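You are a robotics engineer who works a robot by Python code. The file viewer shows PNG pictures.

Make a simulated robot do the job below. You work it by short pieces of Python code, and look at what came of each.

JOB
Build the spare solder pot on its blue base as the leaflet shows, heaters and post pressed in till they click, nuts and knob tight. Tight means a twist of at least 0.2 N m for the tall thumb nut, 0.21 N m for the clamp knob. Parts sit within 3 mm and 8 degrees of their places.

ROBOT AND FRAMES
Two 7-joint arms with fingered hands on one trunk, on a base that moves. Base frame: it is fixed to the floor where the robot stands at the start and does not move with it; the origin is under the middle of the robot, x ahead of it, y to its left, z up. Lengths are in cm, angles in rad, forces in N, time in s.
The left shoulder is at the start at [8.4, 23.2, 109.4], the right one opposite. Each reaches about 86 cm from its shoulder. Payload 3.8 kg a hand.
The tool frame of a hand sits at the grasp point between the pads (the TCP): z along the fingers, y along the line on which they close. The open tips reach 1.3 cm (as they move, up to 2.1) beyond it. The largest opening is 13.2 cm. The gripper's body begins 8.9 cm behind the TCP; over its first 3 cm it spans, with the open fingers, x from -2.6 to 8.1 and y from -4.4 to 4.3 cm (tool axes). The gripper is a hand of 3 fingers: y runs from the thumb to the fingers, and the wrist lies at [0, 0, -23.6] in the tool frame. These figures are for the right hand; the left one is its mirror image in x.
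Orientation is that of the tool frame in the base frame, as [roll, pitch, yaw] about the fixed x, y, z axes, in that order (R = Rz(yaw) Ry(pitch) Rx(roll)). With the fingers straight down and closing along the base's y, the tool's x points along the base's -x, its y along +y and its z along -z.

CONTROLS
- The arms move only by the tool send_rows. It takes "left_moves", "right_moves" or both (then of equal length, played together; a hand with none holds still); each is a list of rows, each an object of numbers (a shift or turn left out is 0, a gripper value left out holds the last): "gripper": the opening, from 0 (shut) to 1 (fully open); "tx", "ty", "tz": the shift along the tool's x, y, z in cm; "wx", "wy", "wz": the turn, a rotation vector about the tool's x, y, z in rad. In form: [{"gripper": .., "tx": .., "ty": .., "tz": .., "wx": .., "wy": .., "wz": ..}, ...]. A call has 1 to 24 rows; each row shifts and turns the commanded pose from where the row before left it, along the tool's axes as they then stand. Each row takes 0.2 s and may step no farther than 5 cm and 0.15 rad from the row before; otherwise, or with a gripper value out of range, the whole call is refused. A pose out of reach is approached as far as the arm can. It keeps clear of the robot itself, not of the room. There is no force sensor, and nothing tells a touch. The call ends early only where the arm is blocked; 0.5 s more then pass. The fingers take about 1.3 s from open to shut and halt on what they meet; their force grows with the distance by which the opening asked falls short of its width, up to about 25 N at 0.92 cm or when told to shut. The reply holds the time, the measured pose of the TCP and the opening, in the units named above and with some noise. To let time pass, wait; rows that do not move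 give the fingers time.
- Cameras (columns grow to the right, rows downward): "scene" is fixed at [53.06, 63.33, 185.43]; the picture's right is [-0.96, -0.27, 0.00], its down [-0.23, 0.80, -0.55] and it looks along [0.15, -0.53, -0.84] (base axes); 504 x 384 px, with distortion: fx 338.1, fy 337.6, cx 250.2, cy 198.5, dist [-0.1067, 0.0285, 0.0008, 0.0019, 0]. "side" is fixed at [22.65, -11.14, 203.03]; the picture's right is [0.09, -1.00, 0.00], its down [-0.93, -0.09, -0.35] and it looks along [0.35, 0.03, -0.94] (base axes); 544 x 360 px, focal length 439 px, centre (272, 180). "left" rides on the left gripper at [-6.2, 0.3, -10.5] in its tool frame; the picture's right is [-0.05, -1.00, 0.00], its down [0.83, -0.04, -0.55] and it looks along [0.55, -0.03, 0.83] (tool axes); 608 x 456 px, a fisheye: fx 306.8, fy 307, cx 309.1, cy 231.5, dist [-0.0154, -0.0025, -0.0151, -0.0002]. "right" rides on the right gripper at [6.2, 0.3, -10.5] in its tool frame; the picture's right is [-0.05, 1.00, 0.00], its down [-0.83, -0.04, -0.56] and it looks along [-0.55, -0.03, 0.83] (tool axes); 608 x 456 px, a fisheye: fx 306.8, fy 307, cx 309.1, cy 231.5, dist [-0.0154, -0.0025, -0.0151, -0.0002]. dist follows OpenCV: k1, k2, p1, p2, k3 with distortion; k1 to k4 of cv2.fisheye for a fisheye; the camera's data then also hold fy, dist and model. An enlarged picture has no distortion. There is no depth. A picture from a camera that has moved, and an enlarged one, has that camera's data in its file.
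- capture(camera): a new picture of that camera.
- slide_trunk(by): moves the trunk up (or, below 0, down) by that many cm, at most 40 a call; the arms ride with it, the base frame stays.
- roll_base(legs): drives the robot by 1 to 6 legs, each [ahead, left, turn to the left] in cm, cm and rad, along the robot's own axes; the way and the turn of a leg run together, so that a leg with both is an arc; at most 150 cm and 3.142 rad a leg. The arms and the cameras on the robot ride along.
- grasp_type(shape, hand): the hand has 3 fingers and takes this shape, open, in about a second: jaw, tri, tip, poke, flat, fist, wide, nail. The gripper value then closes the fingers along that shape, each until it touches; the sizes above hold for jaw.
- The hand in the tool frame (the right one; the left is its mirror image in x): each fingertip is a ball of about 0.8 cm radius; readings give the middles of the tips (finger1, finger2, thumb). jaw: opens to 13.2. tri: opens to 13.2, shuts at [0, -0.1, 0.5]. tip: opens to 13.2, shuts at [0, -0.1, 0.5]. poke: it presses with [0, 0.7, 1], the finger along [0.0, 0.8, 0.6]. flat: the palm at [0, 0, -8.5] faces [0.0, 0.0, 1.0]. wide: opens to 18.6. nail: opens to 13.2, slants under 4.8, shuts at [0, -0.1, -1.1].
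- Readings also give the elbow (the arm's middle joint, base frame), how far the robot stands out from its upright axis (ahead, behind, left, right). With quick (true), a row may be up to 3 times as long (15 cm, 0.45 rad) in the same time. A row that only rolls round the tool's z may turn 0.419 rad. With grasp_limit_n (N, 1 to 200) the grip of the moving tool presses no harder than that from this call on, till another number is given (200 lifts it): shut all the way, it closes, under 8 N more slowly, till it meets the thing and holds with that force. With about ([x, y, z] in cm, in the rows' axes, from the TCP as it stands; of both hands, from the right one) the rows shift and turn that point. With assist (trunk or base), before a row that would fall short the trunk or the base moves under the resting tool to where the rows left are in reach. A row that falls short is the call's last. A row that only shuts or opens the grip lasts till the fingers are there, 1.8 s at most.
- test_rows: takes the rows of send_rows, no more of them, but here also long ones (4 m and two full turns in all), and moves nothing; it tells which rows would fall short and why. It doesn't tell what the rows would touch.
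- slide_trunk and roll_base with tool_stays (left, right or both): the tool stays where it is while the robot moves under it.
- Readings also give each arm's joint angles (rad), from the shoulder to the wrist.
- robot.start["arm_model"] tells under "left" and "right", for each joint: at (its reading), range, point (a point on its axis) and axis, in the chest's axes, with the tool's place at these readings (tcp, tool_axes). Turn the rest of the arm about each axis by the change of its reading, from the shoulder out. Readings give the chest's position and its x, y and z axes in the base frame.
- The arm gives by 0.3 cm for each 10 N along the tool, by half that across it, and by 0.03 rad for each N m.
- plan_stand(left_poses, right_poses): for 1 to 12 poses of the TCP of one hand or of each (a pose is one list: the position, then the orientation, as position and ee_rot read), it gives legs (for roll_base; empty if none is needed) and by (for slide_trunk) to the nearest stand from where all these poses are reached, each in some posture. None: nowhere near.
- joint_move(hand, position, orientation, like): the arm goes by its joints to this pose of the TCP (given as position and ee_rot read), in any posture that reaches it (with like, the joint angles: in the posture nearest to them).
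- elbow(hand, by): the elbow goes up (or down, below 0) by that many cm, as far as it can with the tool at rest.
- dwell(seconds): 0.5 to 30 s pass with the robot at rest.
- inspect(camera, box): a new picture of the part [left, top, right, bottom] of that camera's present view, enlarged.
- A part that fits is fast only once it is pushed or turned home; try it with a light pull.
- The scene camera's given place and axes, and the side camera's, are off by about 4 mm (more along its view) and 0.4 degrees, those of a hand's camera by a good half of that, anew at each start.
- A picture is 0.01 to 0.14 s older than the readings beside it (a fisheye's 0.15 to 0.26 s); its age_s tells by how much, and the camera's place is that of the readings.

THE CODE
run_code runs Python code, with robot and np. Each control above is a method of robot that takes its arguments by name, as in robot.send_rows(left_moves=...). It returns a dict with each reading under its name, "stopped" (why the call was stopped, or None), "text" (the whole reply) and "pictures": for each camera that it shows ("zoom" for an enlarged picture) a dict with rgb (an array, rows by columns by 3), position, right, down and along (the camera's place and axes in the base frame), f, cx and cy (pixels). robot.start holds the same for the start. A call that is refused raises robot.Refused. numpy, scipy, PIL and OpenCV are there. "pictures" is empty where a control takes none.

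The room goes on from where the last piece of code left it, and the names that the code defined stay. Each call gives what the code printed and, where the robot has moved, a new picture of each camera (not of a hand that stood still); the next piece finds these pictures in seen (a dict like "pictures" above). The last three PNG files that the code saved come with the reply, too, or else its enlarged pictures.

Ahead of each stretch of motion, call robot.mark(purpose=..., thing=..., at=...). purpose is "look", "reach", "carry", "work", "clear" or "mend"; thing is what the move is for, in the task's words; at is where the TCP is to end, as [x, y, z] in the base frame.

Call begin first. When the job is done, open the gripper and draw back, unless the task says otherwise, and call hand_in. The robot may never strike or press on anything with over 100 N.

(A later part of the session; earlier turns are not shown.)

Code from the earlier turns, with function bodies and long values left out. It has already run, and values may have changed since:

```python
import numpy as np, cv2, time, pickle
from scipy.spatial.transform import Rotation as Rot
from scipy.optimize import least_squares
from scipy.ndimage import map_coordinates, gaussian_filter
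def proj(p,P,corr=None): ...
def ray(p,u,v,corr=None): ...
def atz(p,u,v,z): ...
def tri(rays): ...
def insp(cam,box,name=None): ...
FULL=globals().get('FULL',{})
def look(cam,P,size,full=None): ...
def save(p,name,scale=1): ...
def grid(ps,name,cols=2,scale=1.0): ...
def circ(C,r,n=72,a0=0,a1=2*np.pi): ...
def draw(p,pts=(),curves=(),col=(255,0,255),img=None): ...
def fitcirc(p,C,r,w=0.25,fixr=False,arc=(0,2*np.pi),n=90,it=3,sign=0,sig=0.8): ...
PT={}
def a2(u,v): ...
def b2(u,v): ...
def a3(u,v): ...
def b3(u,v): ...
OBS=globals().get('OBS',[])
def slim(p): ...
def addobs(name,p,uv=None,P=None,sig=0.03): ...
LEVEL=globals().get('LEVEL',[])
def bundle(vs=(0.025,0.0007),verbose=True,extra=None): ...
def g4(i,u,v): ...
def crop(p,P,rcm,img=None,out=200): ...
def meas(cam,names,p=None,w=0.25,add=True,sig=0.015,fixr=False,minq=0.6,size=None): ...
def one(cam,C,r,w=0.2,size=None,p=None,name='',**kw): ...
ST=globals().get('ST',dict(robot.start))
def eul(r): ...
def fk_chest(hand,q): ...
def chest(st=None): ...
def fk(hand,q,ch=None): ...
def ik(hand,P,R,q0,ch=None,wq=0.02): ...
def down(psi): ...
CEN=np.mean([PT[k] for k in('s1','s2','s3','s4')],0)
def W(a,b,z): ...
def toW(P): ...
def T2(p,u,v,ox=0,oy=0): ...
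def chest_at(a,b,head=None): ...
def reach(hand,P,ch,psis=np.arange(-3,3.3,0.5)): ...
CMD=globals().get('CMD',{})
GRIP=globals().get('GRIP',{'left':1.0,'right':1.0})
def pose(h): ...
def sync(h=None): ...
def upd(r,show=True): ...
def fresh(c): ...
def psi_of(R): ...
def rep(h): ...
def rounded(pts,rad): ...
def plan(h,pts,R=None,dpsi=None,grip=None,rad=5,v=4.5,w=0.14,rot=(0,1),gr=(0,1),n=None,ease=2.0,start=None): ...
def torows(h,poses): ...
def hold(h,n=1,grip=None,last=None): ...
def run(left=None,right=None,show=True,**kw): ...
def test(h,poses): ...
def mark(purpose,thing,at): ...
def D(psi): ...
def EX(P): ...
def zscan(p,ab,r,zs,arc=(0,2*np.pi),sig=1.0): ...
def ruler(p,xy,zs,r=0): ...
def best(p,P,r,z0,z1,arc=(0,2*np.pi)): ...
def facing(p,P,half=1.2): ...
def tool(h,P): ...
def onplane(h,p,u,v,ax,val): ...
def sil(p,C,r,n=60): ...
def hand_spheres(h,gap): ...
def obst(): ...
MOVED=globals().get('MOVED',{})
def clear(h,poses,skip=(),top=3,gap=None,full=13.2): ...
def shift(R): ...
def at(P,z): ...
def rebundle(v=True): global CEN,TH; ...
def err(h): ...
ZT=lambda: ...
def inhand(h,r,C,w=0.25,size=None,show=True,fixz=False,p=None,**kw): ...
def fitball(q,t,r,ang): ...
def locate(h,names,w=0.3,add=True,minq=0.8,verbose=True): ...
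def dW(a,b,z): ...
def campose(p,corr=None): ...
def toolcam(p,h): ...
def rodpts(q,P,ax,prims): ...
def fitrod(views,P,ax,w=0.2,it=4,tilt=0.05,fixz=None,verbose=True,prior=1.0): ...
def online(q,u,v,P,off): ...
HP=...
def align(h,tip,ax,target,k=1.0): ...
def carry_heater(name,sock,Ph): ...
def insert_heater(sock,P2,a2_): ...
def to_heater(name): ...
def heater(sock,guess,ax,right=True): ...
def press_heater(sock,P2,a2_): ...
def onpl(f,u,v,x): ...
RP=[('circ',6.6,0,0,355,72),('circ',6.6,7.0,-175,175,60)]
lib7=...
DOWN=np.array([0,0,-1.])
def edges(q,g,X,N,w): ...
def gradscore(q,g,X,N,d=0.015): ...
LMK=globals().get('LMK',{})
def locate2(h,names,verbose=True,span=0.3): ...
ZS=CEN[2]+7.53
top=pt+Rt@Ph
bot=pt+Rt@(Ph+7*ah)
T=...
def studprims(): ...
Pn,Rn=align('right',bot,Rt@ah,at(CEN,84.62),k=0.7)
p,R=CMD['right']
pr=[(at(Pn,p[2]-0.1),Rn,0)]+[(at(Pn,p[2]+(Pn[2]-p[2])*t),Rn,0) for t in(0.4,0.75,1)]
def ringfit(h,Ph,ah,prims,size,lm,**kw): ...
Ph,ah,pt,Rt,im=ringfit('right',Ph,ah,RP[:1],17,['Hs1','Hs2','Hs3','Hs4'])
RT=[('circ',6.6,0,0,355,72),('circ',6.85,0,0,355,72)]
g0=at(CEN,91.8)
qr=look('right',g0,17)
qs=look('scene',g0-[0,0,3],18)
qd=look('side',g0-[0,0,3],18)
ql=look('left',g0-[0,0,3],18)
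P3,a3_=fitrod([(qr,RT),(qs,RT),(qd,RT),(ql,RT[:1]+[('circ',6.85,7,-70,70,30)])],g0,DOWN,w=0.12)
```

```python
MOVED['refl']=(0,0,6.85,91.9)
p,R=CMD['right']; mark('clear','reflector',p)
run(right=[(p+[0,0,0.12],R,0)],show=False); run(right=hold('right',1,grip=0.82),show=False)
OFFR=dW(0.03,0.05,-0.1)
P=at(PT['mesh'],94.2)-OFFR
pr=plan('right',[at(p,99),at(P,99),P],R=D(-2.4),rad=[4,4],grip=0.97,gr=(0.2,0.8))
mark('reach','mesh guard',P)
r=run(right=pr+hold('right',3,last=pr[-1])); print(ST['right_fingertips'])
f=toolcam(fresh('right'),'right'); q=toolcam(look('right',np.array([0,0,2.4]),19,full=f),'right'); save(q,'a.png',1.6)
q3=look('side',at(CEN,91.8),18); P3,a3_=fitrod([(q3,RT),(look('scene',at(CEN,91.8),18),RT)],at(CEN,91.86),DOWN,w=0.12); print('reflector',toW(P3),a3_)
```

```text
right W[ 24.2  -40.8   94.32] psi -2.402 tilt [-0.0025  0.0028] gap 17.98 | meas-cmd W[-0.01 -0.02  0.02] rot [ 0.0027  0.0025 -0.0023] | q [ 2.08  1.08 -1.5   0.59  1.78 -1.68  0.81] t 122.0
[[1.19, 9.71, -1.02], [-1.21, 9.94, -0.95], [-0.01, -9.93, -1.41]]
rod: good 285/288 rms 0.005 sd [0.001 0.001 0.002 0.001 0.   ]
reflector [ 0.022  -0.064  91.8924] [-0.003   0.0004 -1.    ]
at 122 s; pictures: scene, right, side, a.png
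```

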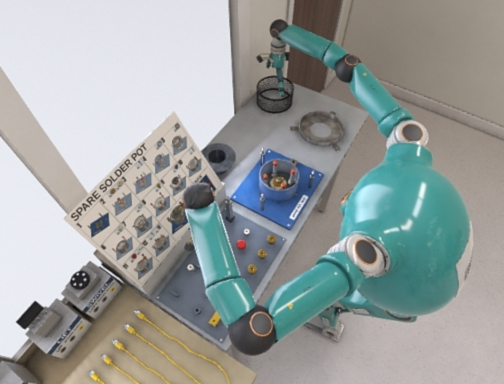

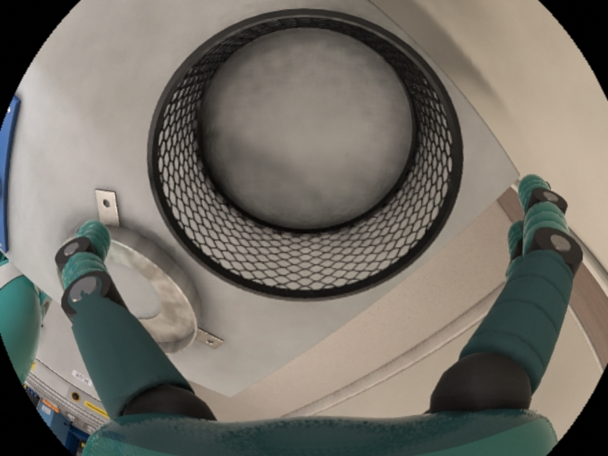

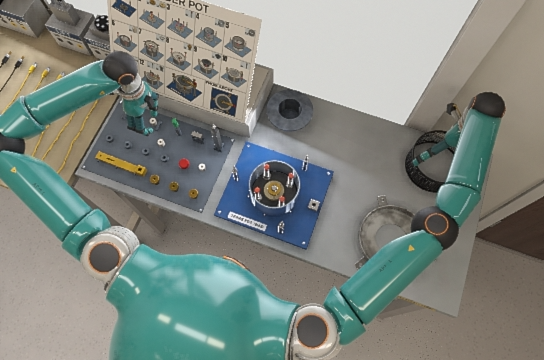

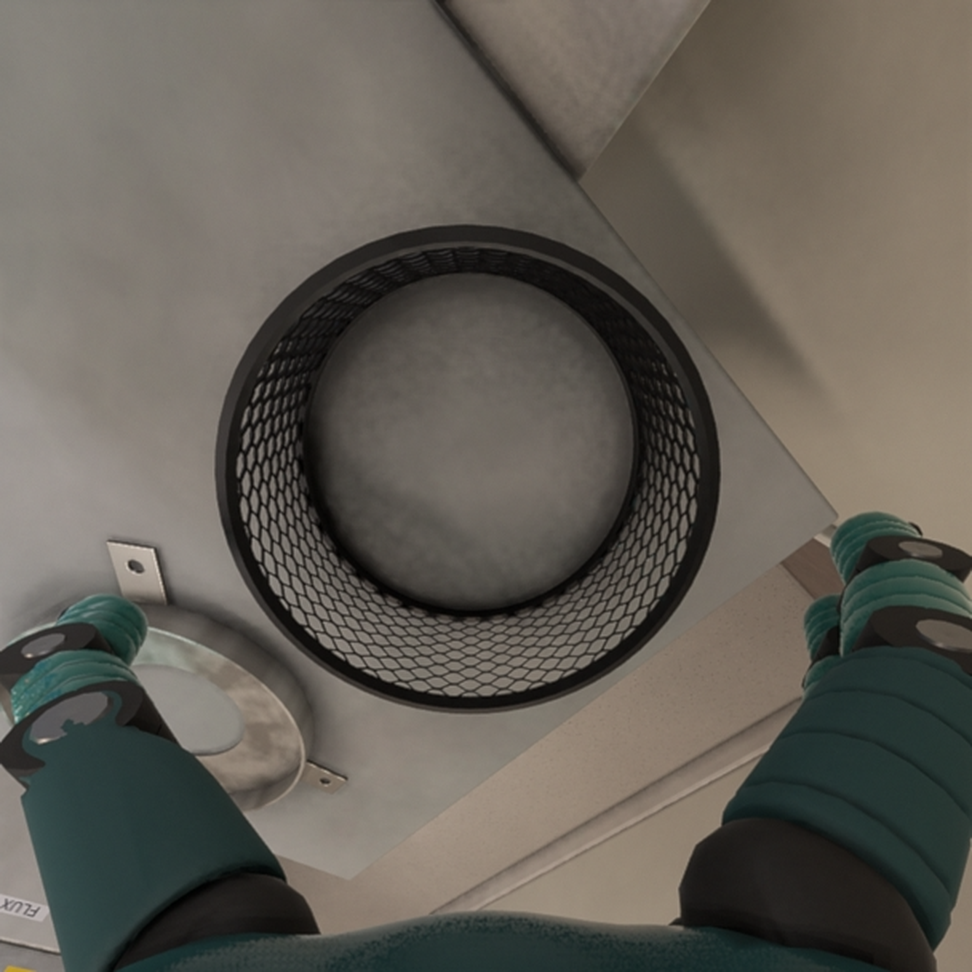

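```python
pt,Rt=locate('right',['ear1','ear2'],w=0.25,add=False,minq=0.7)
qr=look('right',PT['mesh'],19); qs=look('scene',PT['mesh']-[0,0,3],20)
for z in(91.4,91.6,91.8,92.0):
    C1,r1,e1,g1=fitcirc(qr,at(PT['mesh'],z),7.95,w=0.3); C2,r2,e2,g2=fitcirc(qs,at(PT['mesh'],z),7.95,w=0.3,arc=(-3.3,0.4))
    print(z,toW(C1).round(2),round(r1,3),round(g1,2),toW(C2).round(2),round(r2,3),round(g2,2))
C3,r3,e3,g3=fitcirc(qr,at(PT['mesh'],ZT()),7.65,w=0.3); print('foot inner',toW(C3),r3,g3)
grid([draw(qr,[],[circ(C1,r1),circ(C3,r3)]),draw(qs,[],[circ(C2,r2)])],'a.png')
```

```text
locate right n 2 cam shift [-0.04   0.029 -0.032 -0.     0.     0.001] | true-read [-0.028  0.017 -0.079] true-cmd [-0.041 -0.005 -0.059] cost 35.5
91.4 [ 23.95 -40.54  91.4 ] 8.168 1.0 [ 24.22 -40.79  91.4 ] 8.015 0.92
91.6 [ 24.02 -40.48  91.6 ] 8.047 1.0 [ 24.11 -40.57  91.6 ] 7.998 0.92
91.8 [ 24.1  -40.43  91.8 ] 7.925 1.0 [ 23.99 -40.34  91.8 ] 7.981 0.92
92.0 [ 24.17 -40.37  92.  ] 7.804 1.0 [ 23.91 -40.17  92.  ] 7.953 0.92
foot inner [ 24.1297 -40.4784  83.8847] 7.712839513839908 0.6333333333333333
at 122 s; pictures: a.png
```

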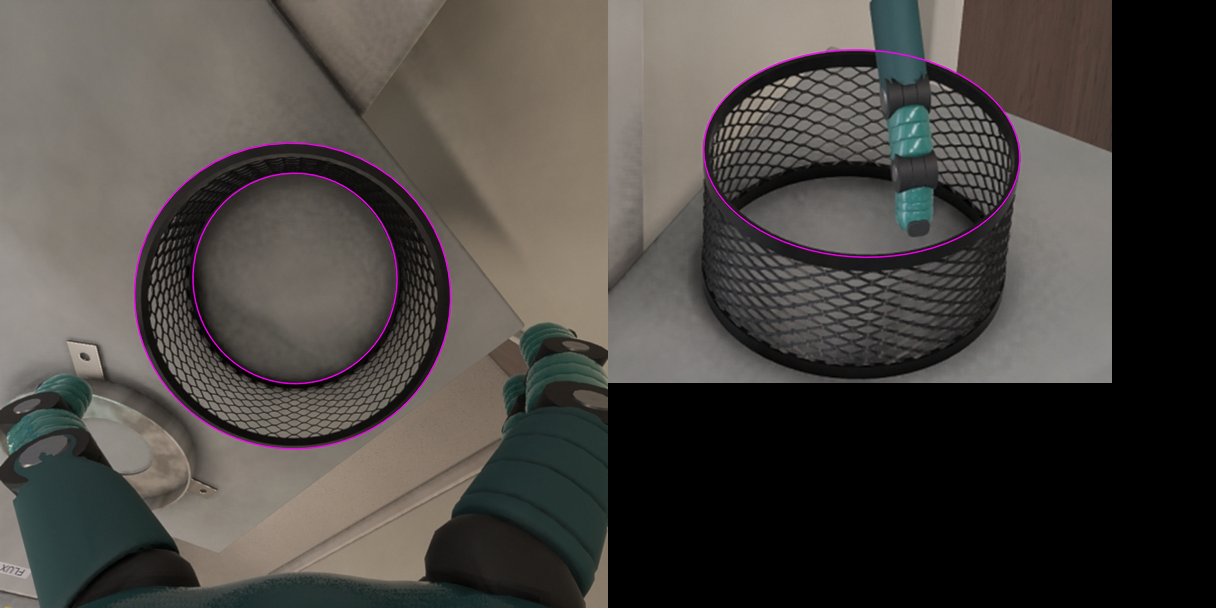

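```python
PT['mesh']=W(24.06,-40.46,91.69)
C=inhand('right',8.0,(PT['mesh']-pt)@Rt,w=0.2,size=19)
p,R=CMD['right']; P=p+R@(C-[0,0.0,-1.4])
mark('reach','mesh guard',P)
pr=plan('right',[P],v=1.8,ease=1.5)
run(right=pr,show=False); r=run(right=hold('right',1,grip=0),grasp_limit_n=12); print(ST['right_fingertips'])
MP=[('circ',8.0,0,0,355,72),('circ',7.7,7.8,-175,175,60)]
def meshfit(Ph,ah):
    f=toolcam(fresh('right'),'right'); q=toolcam(look('right',np.array(Ph),20,full=f),'right')
    Ph,ah=fitrod([(q,MP)],Ph,ah,w=0.4,verbose=False); Ph,ah=fitrod([(q,MP)],Ph,ah,w=0.15); print('mesh in tool',Ph,ah); return Ph,ah
Ph,ah=meshfit([0,0,-1.4],[0,0,1])
mark('carry','mesh guard',P+[0,0,1.2])
pr=plan('right',[P+[0,0,1.2]],v=0.8,ease=1); r=run(right=pr+hold('right',2,last=pr[-1])); print(ST['right_fingertips'])
Ph,ah=meshfit(Ph,ah); save(fitrod.imgs[0],'a.png')
```

```text
in right tool [ 0.13  -0.302  2.567] rms 0.008 good 1.00
right W[ 24.04 -40.55  90.44] psi -2.404 tilt [-0.0021  0.0019] gap 16.32 | meas-cmd W[-0.06 -0.08  0.11] rot [ 0.0019  0.0021 -0.0043] | q [ 2.01  1.11 -1.54  0.7   1.82 -1.58  0.86] t 124.5
[[1.22, 8.63, -0.3], [-1.14, 8.68, -0.27], [0.0, -8.91, -0.51]]
rod: good 125/132 rms 0.006 sd [0.003 0.001 0.002 0.    0.   ]
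mesh in tool [ 0.0994 -0.1227 -1.3169] [0.002  0.0146 0.9999]
right W[ 24.13 -40.53  91.51] psi -2.402 tilt [-0.0025  0.0028] gap 16.29 | meas-cmd W[ 0.03 -0.06 -0.02] rot [ 0.0027  0.0025 -0.0023] | q [ 2.03  1.1  -1.54  0.68  1.82 -1.61  0.85] t 125.5
[[1.22, 8.63, -0.3], [-1.14, 8.68, -0.27], [0.0, -8.91, -0.51]]
rod: good 130/132 rms 0.006 sd [0.003 0.001 0.002 0.    0.   ]
mesh in tool [ 0.1006 -0.1578 -1.2749] [0.0141 0.0077 0.9999]
at 126 s; pictures: scene, right, side, a.png
```

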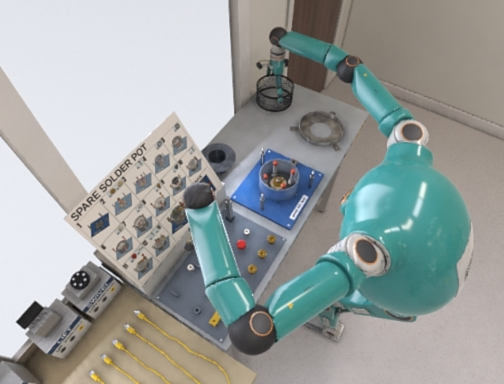

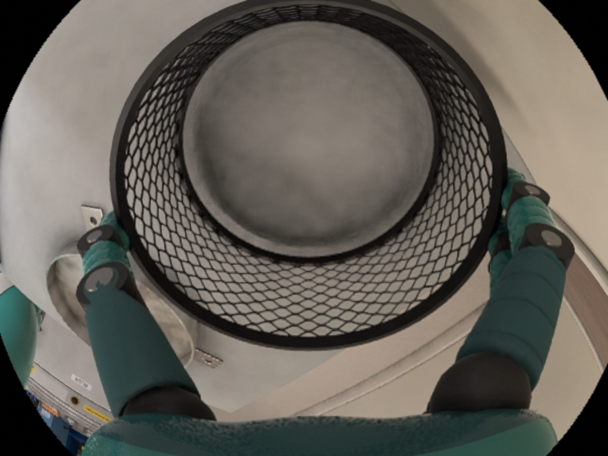

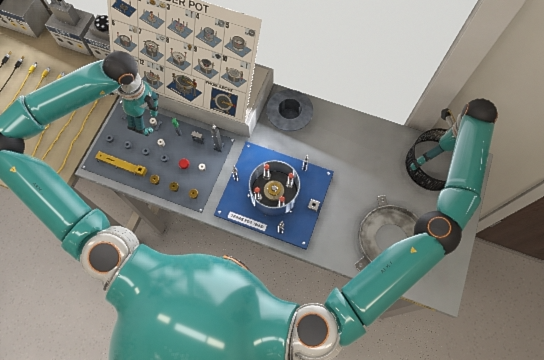

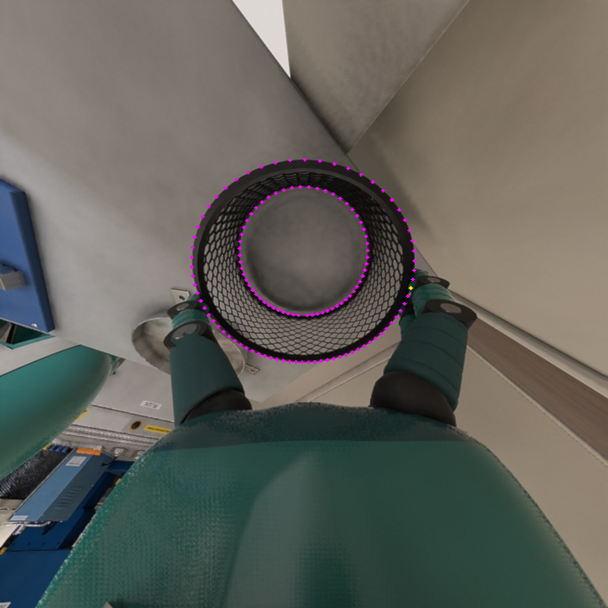

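```python
MOVED['mesh']=None
p,R=CMD['right']; R2=D(-2.4); R2=Rot.from_rotvec(0.6*np.cross(R2@ah,[0,0,-1.])).as_matrix()@R2
P=at(CEN,101.0)-R2@Ph-OFFR
pr=plan('right',[W(21,-37,99.5),W(9,-19,102.6),at(P,102.6),P],R=R2,rad=[6,8,2.5],v=4.0)
test('right',pr)
mark('carry','mesh guard',P)
r=run(right=pr+hold('right',3,last=pr[-1])); print(ST['right_fingertips'])
Ph,ah=meshfit(Ph,ah); im=fitrod.imgs[0]
pt,Rt=locate2('right',['Hs1','Hs2','Hs3','Hs4'])
print('top',toW(pt+Rt@Ph),'bottom',toW(pt+Rt@(Ph+7.8*ah))); save(im,'a.png')
```

```text
right 16 rows: every row is in reach
right fingertips at the last pose, as now bent (base frame): [[68.3, -15.0, 100.1], [66.2, -16.1, 100.1], [59.3, 0.1, 100.4]]
right W[ -0.02  -0.13 100.01] psi -2.402 tilt [-0.0079  0.0067] gap 16.25 | meas-cmd W[-0.01  0.11  0.18] rot [ 0.0064 -0.0017 -0.0023] | q [ 2.44  0.89 -1.44  1.85  2.05 -1.54  2.31] t 129.4
[[1.2, 8.57, -0.33], [-1.16, 8.65, -0.31], [0.0, -8.91, -0.51]]
rod: good 119/132 rms 0.006 sd [0.003 0.001 0.002 0.    0.   ]
mesh in tool [ 0.154  -0.1302 -1.1867] [ 0.0099 -0.0001  1.    ]
locate right  Hs1 43/56 Hs2 47/56 Hs3 55/56 Hs4 53/56 shift [ 0.002 -0.029  0.038  0.     0.001  0.   ] true-cmd [-0.009  0.013  0.107]
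top [  0.0233  -0.0241 101.1183] bottom [-0.0236  0.0281 93.3186]
at 129 s; pictures: scene, right, side, a.png
```

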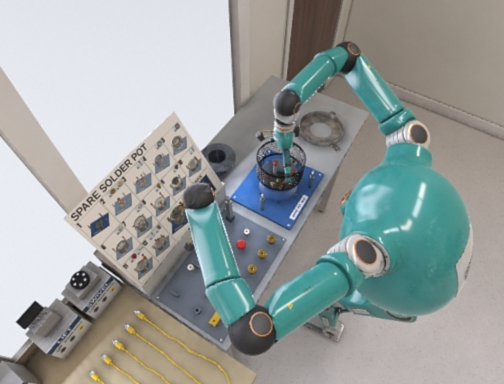

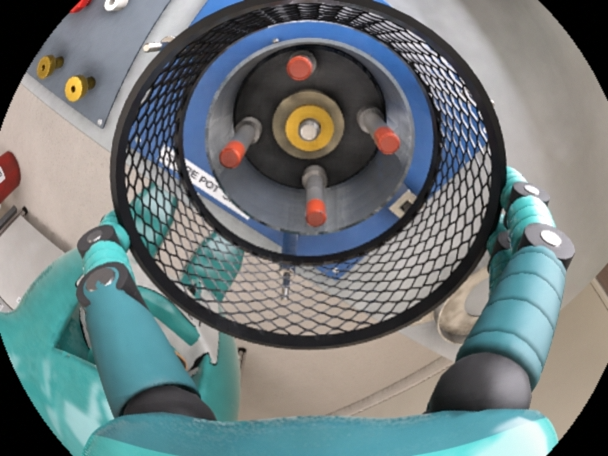

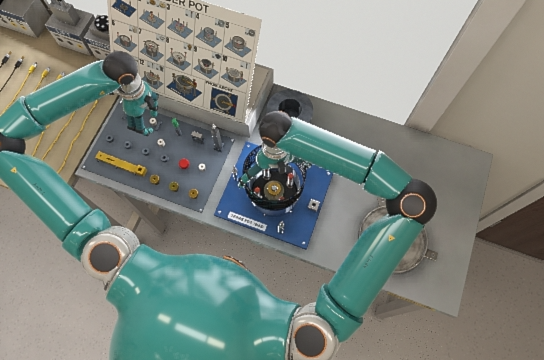

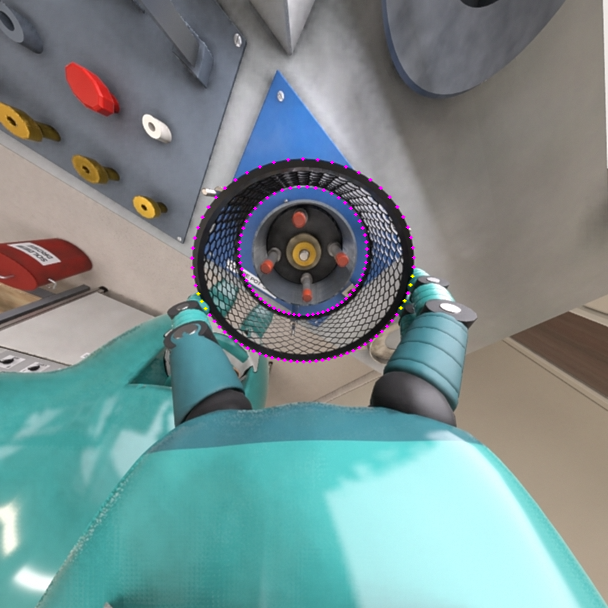

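```python
bot=pt+Rt@(Ph+7.8*ah)
Pn,Rn=align('right',bot,Rt@ah,at(CEN,86.1)+dW(-0.04,-0.04,0),k=0.6)
mark('carry','mesh guard',Pn)
pr=plan('right',[Pn],R=Rn,v=2.2,rot=(0,0.5),ease=1.5)
r=run(right=pr+hold('right',2,last=pr[-1]))
Ph,ah=meshfit(Ph,ah); im=fitrod.imgs[0]
pt,Rt=locate2('right',['Hs1','Hs2','Hs3','Hs4'])
top=pt+Rt@Ph; bot=pt+Rt@(Ph+7.8*ah); print('top',toW(top),'bottom',toW(bot))
fresh('left'); locate2('left',['stL','stN','stF']); ql=look('left',top-[0,0,4],20); qs=look('scene',top-[0,0,4],20)
MO=[('circ',8.0,0,70,290,40),('circ',8.0,7.8,-75,75,40)]
P3,a3_=fitrod([(ql,MO),(qs,MO),(look('right',top,20),MP[:1])],top,Rt@ah,w=0.15); print(toW(P3),toW(P3+7.8*a3_))
grid([im]+fitrod.imgs[:2],'a.png',cols=3)
```

```text
right W[ 0.01 -0.17 92.66] psi -2.402 tilt [-0.006  -0.0037] gap 16.25 | meas-cmd W[0.06 0.11 0.05] rot [ 0.0008 -0.0013 -0.0023] | q [ 2.33  0.86 -1.52  1.94  1.91 -1.41  2.37] t 130.9
rod: good 104/132 rms 0.007 sd [0.003 0.001 0.002 0.    0.   ]
mesh in tool [ 0.1028 -0.0983 -1.2215] [ 0.0213 -0.0099  0.9997]
locate right  Hs1 40/56 Hs2 55/56 Hs3 56/56 Hs4 49/56 shift [-0.05  -0.029 -0.065  0.001 -0.     0.   ] true-cmd [ 0.03   0.121 -0.032]
top [-0.0012 -0.011  93.7965] bottom [ 0.0129  0.1266 85.9977]
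locate left  stL 67/74 stN 52/74 stF 61/74 shift [ 0.054  0.046 -0.058 -0.     0.001 -0.   ] true-cmd [-0.002 -0.064 -0.212]
rod: good 161/232 rms 0.008 sd [0.001 0.001 0.002 0.    0.   ]
[ 0.0218 -0.0021 93.7556] [-0.0079  0.097  85.9563]
at 131 s; pictures: scene, right, side, a.png
```

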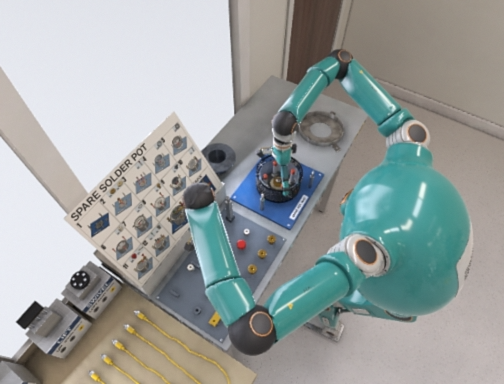

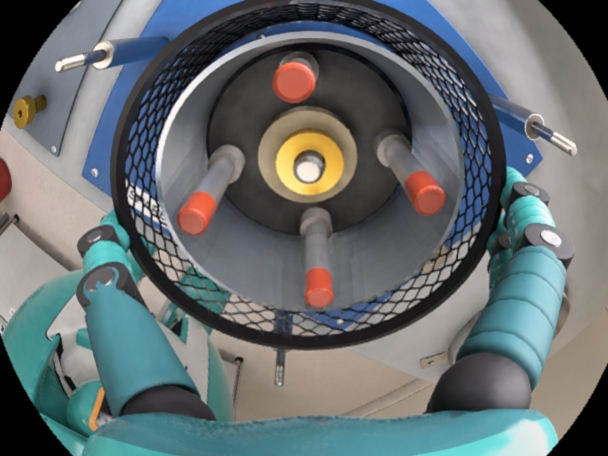

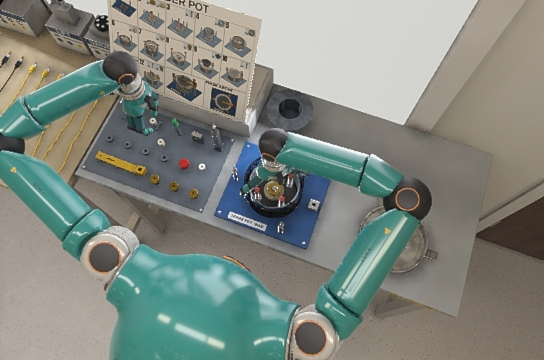

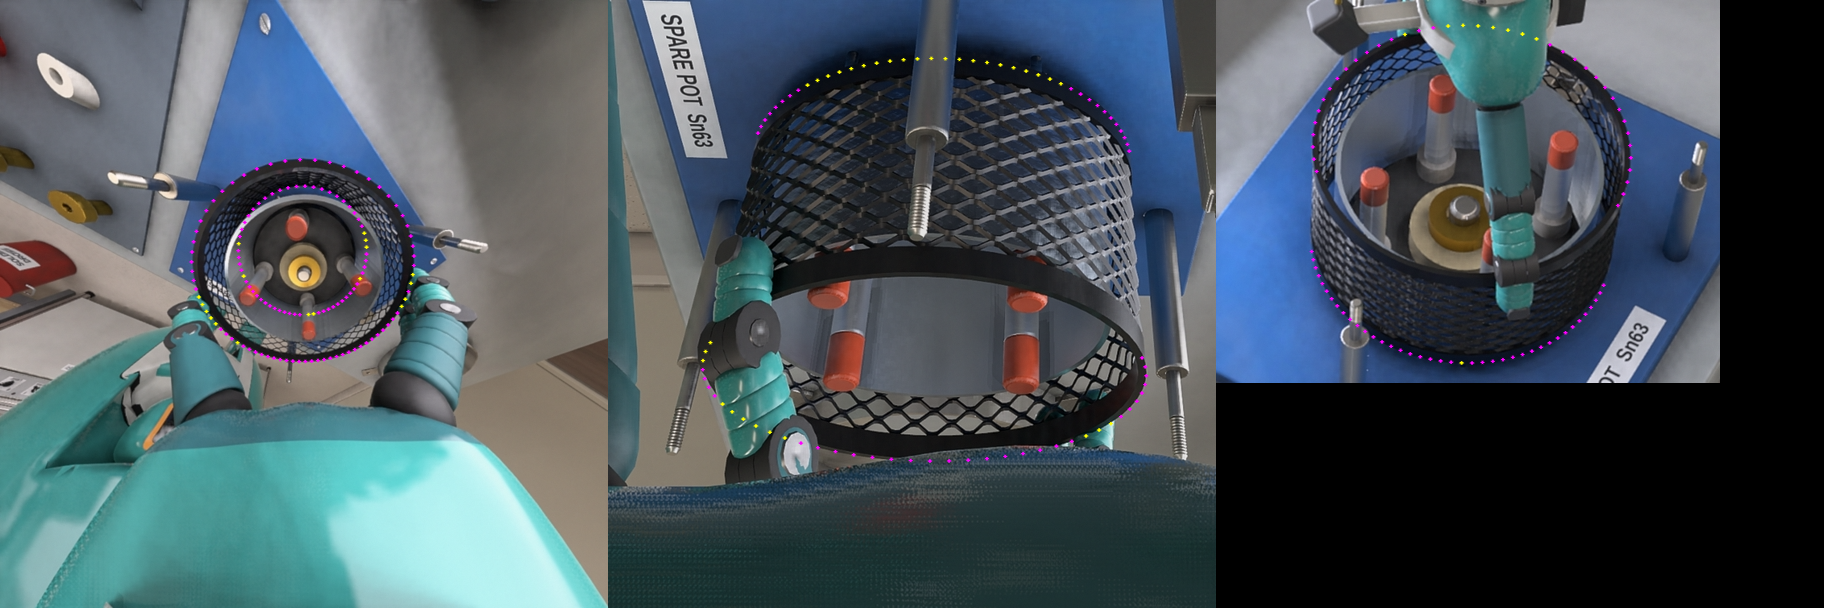

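```python
p,R=CMD['right']; p1=p+dW(0,-0.1,0); dz=85.97-84.88+0.03
mark('carry','mesh guard',p1-[0,0,dz])
pr=[(p1-[0,0,dz*t],R,0) for t in(0.1,0.4,0.75,1)]
r=run(right=pr+hold('right',2,last=pr[-1]))
fresh('right'); pt,Rt=locate2('right',['Hs1','Hs2','Hs3','Hs4']); top=at(CEN,92.7)
fresh('left'); locate2('left',['stL','stN','stF']); ql=look('left',top-[0,0,4],20); qs=look('scene',top-[0,0,4],20)
P3,a3_=fitrod([(ql,MO),(qs,MO),(look('right',top,20),MP[:1])],top,DOWN,w=0.2); print(toW(P3),toW(P3+7.8*a3_))
grid(fitrod.imgs[:2],'a.png')
```

```text
right W[-0.04 -0.29 91.54] psi -2.402 tilt [-0.006  -0.0037] gap 16.25 | meas-cmd W[0.01 0.09 0.05] rot [ 0.0008 -0.0013 -0.0023] | q [ 2.31  0.86 -1.53  1.95  1.88 -1.4   2.37] t 132.2
locate right  Hs1 44/56 Hs2 48/56 Hs3 52/56 Hs4 54/56 shift [ 0.063 -0.035  0.022  0.001 -0.     0.001] true-cmd [0.034 0.028 0.015]
locate left  stL 63/74 stN 63/74 stF 58/74 shift [ 0.053  0.058 -0.042 -0.     0.    -0.   ] true-cmd [-0.007 -0.044 -0.207]
rod: good 191/232 rms 0.008 sd [0.001 0.001 0.001 0.    0.   ]
[ 0.0232 -0.1008 92.6443] [ 0.062  -0.1204 84.8444]
at 132 s; pictures: scene, right, side, a.png
```

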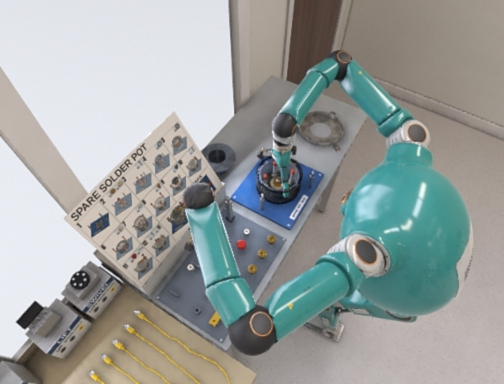

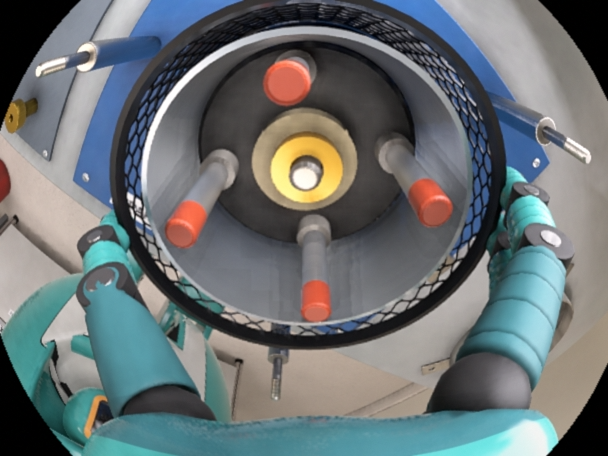

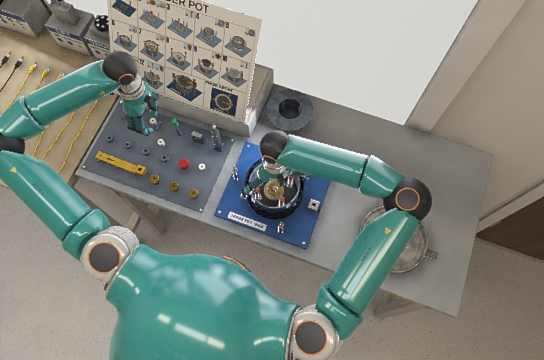

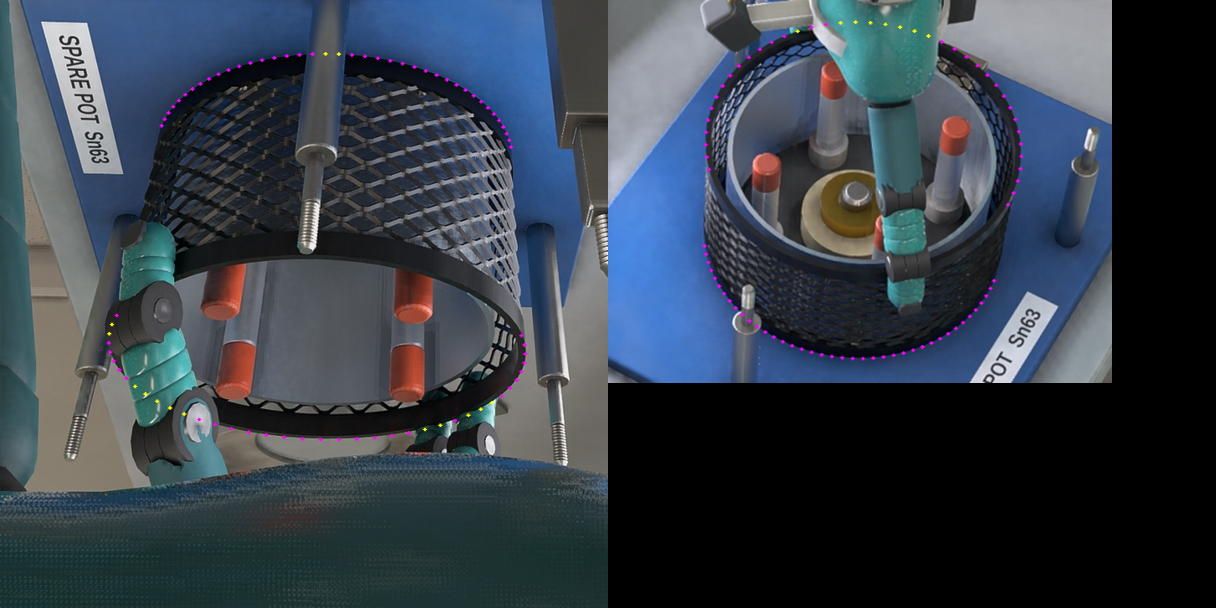

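```python
MOVED['mesh']=(0,0,8.0,92.7)
p,R=CMD['right']; mark('clear','mesh guard',p)
run(right=hold('right',1,grip=0.97),show=False)
def scan(h,P,zs,gaps,skip,yoff=0,psis=np.arange(-1.6,4.4,0.2)):
    out=[]
    for psi in psis:
        R=D(psi); ps=[(at(P,z)-R[:,1]*yoff,R,gaps[0]/13.2) for z in zs]+[(at(P,zs[-1])-R[:,1]*yoff,R,gaps[1]/13.2)]
        c=clear(h,ps,skip=skip,top=1)[0]; out.append('%.1f:%s %.2f'%(psi,c[0],c[1][0]))
    print('; '.join(out))
for k in('sp1','sp2','sp3'): print(k); scan('left',PT[k],[94,92,90,88,87,86,85.95],(2.5,0.9),[k],0.25)
```

```text
sp1
-1.6:rail1_8.6 -0.45; -1.4:rail1_8.6 -0.19; -1.2:rail1_6.2 -0.24; -1.0:rail1_6.2 -0.54; -0.8:rail1_6.2 -0.55; -0.6:rail1_6.2 -0.55; -0.4:rail1_6.8 -0.55; -0.2:leaflet -0.68; -0.0:leaflet -0.79; 0.2:leaflet -0.66; 0.4:rail1_8.6 -0.55; 0.6:rail1_8.6 -0.54; 0.8:rail1_8.6 -0.32; 1.0:rail1_8.6 -0.05; 1.2:rail1_6.8 -0.15; 1.4:leaflet -0.42; 1.6:rail1_6.2 -0.53; 1.8:rail1_6.2 -0.55; 2.0:rail1_6.8 -0.55; 2.2:rail1_6.8 -0.55; 2.4:rail1_7.4 -0.55; 2.6:rail1_8.0 -0.55; 2.8:rail1_8.0 -0.55; 3.0:rail1_6.2 -0.55; 3.2:rail1_6.8 -0.55; 3.4:rail1_6.8 -0.55; 3.6:rail1_7.4 -0.55; 3.8:rail1_7.4 -0.55; 4.0:rail1_8.0 -0.55; 4.2:rail1_8.0 -0.55
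sp2
-1.6:probe 0.66; -1.4:h4 1.07; -1.2:h4 0.75; -1.0:h4 0.59; -0.8:h4 0.62; -0.6:h4 0.84; -0.4:h4 1.20; -0.2:rail1_6.2 1.30; -0.0:h3 1.15; 0.2:h3 0.91; 0.4:h3 0.82; 0.6:probe 0.16; 0.8:probe -0.69; 1.0:probe -0.88; 1.2:probe -0.20; 1.4:probe 0.77; 1.6:h3 0.86; 1.8:h4 0.87; 2.0:h4 1.01; 2.2:rail1_6.2 1.05; 2.4:h4 1.03; 2.6:h4 0.87; 2.8:h4 0.86; 3.0:h4 0.99; 3.2:h4 1.26; 3.4:probe 0.90; 3.6:probe 0.37; 3.8:probe 0.19; 4.0:probe 0.45; 4.2:probe 0.37
sp3
-1.6:post 1.53; -1.4:post 1.52; -1.2:knob 1.53; -1.0:knob 1.21; -0.8:post 0.57; -0.6:post -0.81; -0.4:post -2.06; -0.2:post -2.50; -0.0:post -1.67; 0.2:post -0.34; 0.4:knob 0.19; 0.6:knob 0.03; 0.8:knob 0.09; 1.0:knob 0.33; 1.2:post 0.51; 1.4:post 0.39; 1.6:post 0.79; 1.8:post 1.56; 2.0:skim 1.55; 2.2:skim 1.56; 2.4:knob 1.71; 2.6:knob 1.12; 2.8:knob 0.58; 3.0:knob 0.14; 3.2:knob -0.14; 3.4:knob -0.19; 3.6:knob -0.02; 3.8:knob 0.35; 4.0:knob 0.86; 4.2:knob 1.42
at 133 s; pictures: scene, right, side
```

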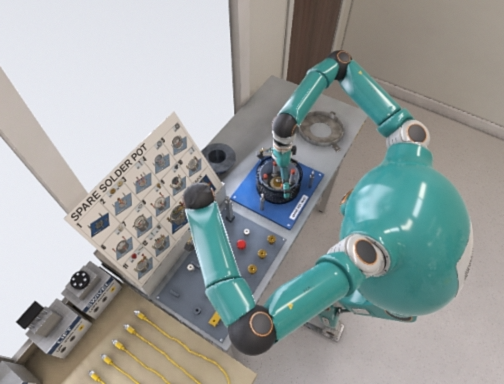

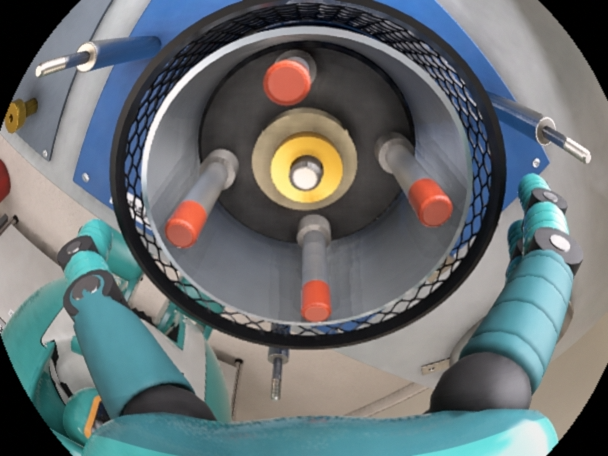

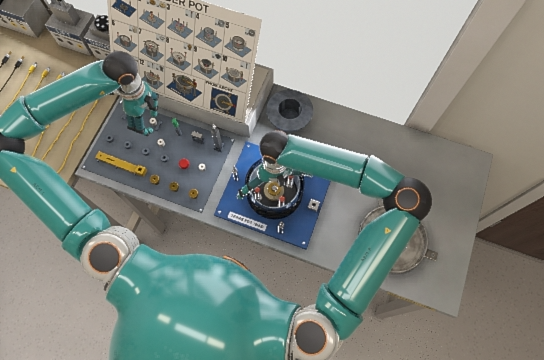

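```python
p,R=CMD['right']
az=lambda P,C: np.arctan2(*(toW(P)-toW(C))[1::-1])
PT['drip']=at(np.mean([PT[k] for k in('ear1','ear2','ear3')],0),85.9); print([np.degrees(az(PT[k],PT['drip'])) for k in('ear1','ear2','ear3')],[np.linalg.norm((PT[k]-PT['drip'])[:2]) for k in('ear1','ear2','ear3')])
Pk=at(PT['drip'],98)
pr=plan('right',[at(p,100.5),at(Pk,100.5),Pk],R=D(-1.595),rad=[4,4],grip=0.7,gr=(0.2,1),rot=(0.15,1))
OFFL=dW(-0.04,-0.12,-0.2)
Rl=D(np.pi/2); Pl=PT['sp2']-Rl@np.array([-0.02,0.27,0.15])-OFFL
pl=plan('left',[Pl],R=Rl,grip=0.2,n=len(pr),gr=(0,0.5))
print(clear('left',pl,skip=['sp2']))
mark('reach','spacer',Pl)
r=run(left=pl+hold('left',2,last=pl[-1]),right=pr); print(ST['left_fingertips'])
fresh('left'); C=inhand('left',0.9,[0,0.27,0.15]); im=inhand.img
pt,Rt=locate('left',['sp1','sp2'],add=False)
q=look('left',W(7.5,41,85),6); grid([im,q],'a.png')
```

```text
[np.float64(28.620798489783443), np.float64(-91.41681098914154), np.float64(148.53115092562265)] [np.float64(11.507265597143554), np.float64(11.523694010665594), np.float64(11.508941810039438)]
[('h3', (0.87, 11)), ('h4', (1.03, 11)), ('probe', (1.7, 10))]
left W[ 2.87 36.53 86.12] psi 1.570 tilt [ 0.0003 -0.0011] gap 2.86 | meas-cmd W[-0.02 -0.29 -0.1 ] rot [-0.0011 -0.0003 -0.0009] | q [ 2.09  1.7  -1.7   2.03 -1.39  1.33  0.74] t 136.5
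right W[ -1.24 -34.95  98.07] psi -1.596 tilt [-0.0006 -0.004 ] gap 13.04 | meas-cmd W[-0.07  0.01  0.07] rot [-0.004   0.0006 -0.0013] | q [ 2.1   1.87 -1.35  2.07  1.93 -1.67  0.72] t 136.5
[[-1.26, 2.18, 0.53], [1.2, 2.14, 0.46], [0.02, -2.31, 0.41]]
in left tool [-0.01   0.374  0.235] rms 0.002 good 1.00
locate left n 2 cam shift [ 0.054  0.05  -0.129  0.    -0.    -0.   ] | true-read [ 0.083  0.152 -0.059] true-cmd [ 0.067 -0.142 -0.155] cost 1.2
at 137 s; pictures: scene, right, left, side, a.png
```

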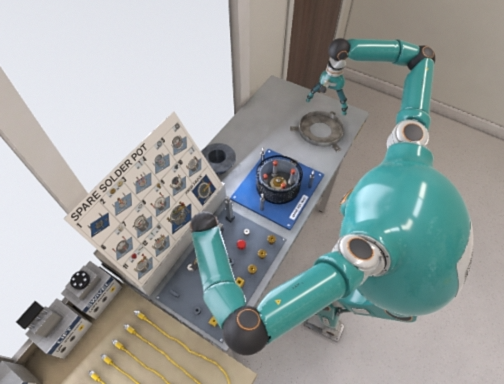

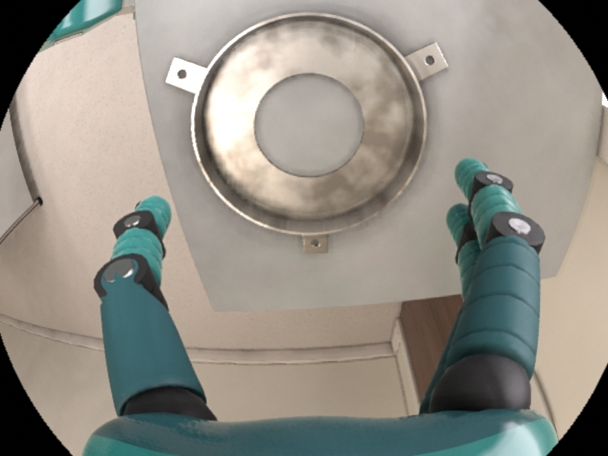

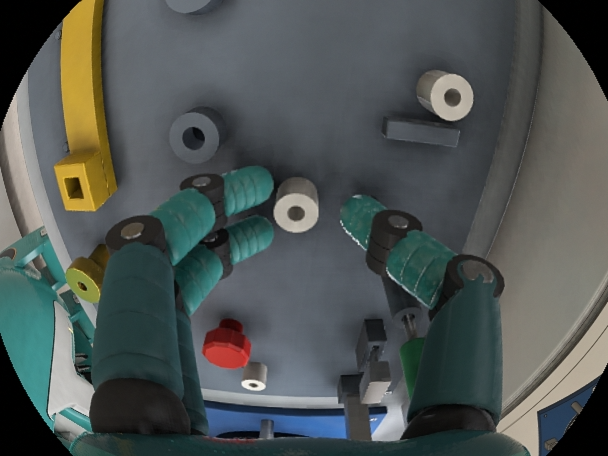

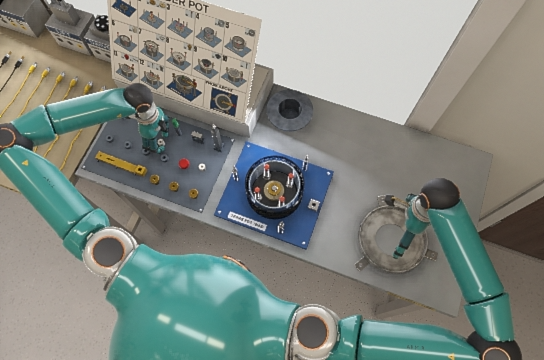

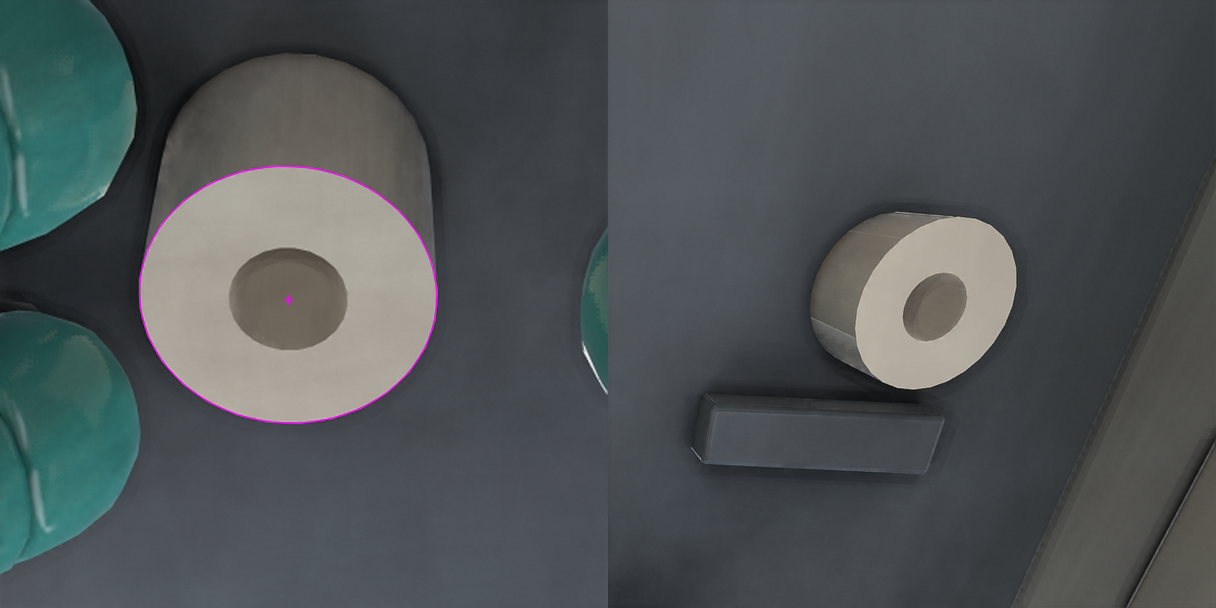

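```python
b0=atz(q,703-608,393,84.28); X,e=tri([ray(q,712-608,405),(b0,np.array([0,0,1.]))]); print('rail base',toW(b0),'top z',X[2])
for u,v in[(712,405),(945,417),(928,473),(704,463)]: print(toW(atz(q,u-608,v,X[2])).round(2))
for n in('sp1','sp2','sp3'):
    PT[n+'0']=PT[n].copy()
    for i,o in enumerate(OBS):
        if o[0]==n: OBS[i]=(n+'0',)+o[1:]
LEVEL.append(['sp10','sp20','sp30'])
SPP=[('circ',0.9,0,0,355,48),('circ',0.345,0,0,355,24),('line',0.9,0.1,1.5,6),('circ',0.9,1.6,-70,70,24)]
def spacer(stud,Ph,ah,extra=()):
    f=toolcam(fresh('left'),'left'); q=toolcam(look('left',np.array(Ph)+[0,0,0.8],4,full=f),'left')
    Ph,ah=fitrod([(q,SPP)],Ph,ah,w=0.25,verbose=False); Ph,ah=fitrod([(q,SPP)],Ph,ah,w=0.08); im=fitrod.imgs[0]
    pt,Rt=locate2('left',[stud+'b']+list(extra))
    top=pt+Rt@Ph; ax=Rt@ah; S=LMK[stud][0]
    print('in tool',Ph.round(3),'axis',ax.round(3),'foot-stud top',(toW(top+1.6*ax)-toW(S)).round(3))
    grid([im]+locate2.tiles[:2],'a.png',cols=3); return Ph,ah,top,ax
for k in 'LFN': LMK['st'+k+'b']=(LMK['st'+k][0],[('line',0.28,1.5,2.4,6),('circ',0.7,3.04,-100,100,24),('line',0.7,3.2,8.5,14),('circ',0.7,9.35,-70,70,10)],6,4.5)
def carry_spacer(name,stud,C,psi,zt=0.0,via=()):
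    p,R=CMD['left']; P=p+R@(C-[-0.02,0.27,zt])
    run(left=[(P,R,GRIP['left']-0.01)],show=False); run(left=hold('left',1,grip=0),grasp_limit_n=8,show=False); print('gap',ST['left_finger_gap'],ST['left_fingertips'])
    MOVED[name]=None
    p=P; R2=D(psi); P=LMK[stud][0]+[0,0,1.6+0.55]-R2@np.array([-0.02,0.27,zt])-OFFL
    pl=plan('left',[at(p,98)]+list(via)+[at(P,99),P],R=R2,rad=[4]+[10]*len(via)+[2.5],rot=(0.2,0.9))
    print(clear('left',pl[2:],gap=1.0,skip=[stud]))
    mark('carry','spacer',P)
    run(left=pl+hold('left',3,last=pl[-1]))
carry_spacer('sp2','stF',C,np.pi/2,via=[W(-2.5,20,99)])
Ph,ah,top,ax=spacer('stF',[-0.02,0.27,0],[0,0,1],['Hs1','Hs2'])
```

```text
rail base [ 5.9665 40.6009 84.28  ] top z 84.91926626987863
[ 5.95 40.58 84.92]
[ 9.15 40.58 84.92]
[ 9.19 39.82 84.92]
[ 5.99 39.8  84.92]
gap 0.76 [[-1.19, 1.29, 0.55], [1.14, 1.14, 0.48], [0.0, -1.2, 0.4]]
[('mesh', (3.1, 12)), ('stL', (3.49, 6)), ('post', (3.53, 4))]
left W[10.24 -5.72 96.64] psi 1.570 tilt [ 0.0003 -0.0011] gap 0.84 | meas-cmd W[-0.03 -0.07  0.08] rot [-0.0011 -0.0003 -0.0009] | q [ 2.41  0.48 -1.58  1.21 -1.13  1.52  1.19] t 142.4
rod: good 66/108 rms 0.009 sd [0.009 0.002 0.016 0.003 0.003]
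  out of view Hs1
locate left  stFb 53/74 Hs2 55/56 shift [-0.009  0.105 -0.165  0.     0.     0.001] true-cmd [-0.066 -0.076 -0.062]
in tool [-0.021  0.223 -0.078] axis [ 0.038 -0.001 -0.999] foot-stud top [0.079 0.06  0.767]
at 142 s; pictures: scene, left, side, a.png
```

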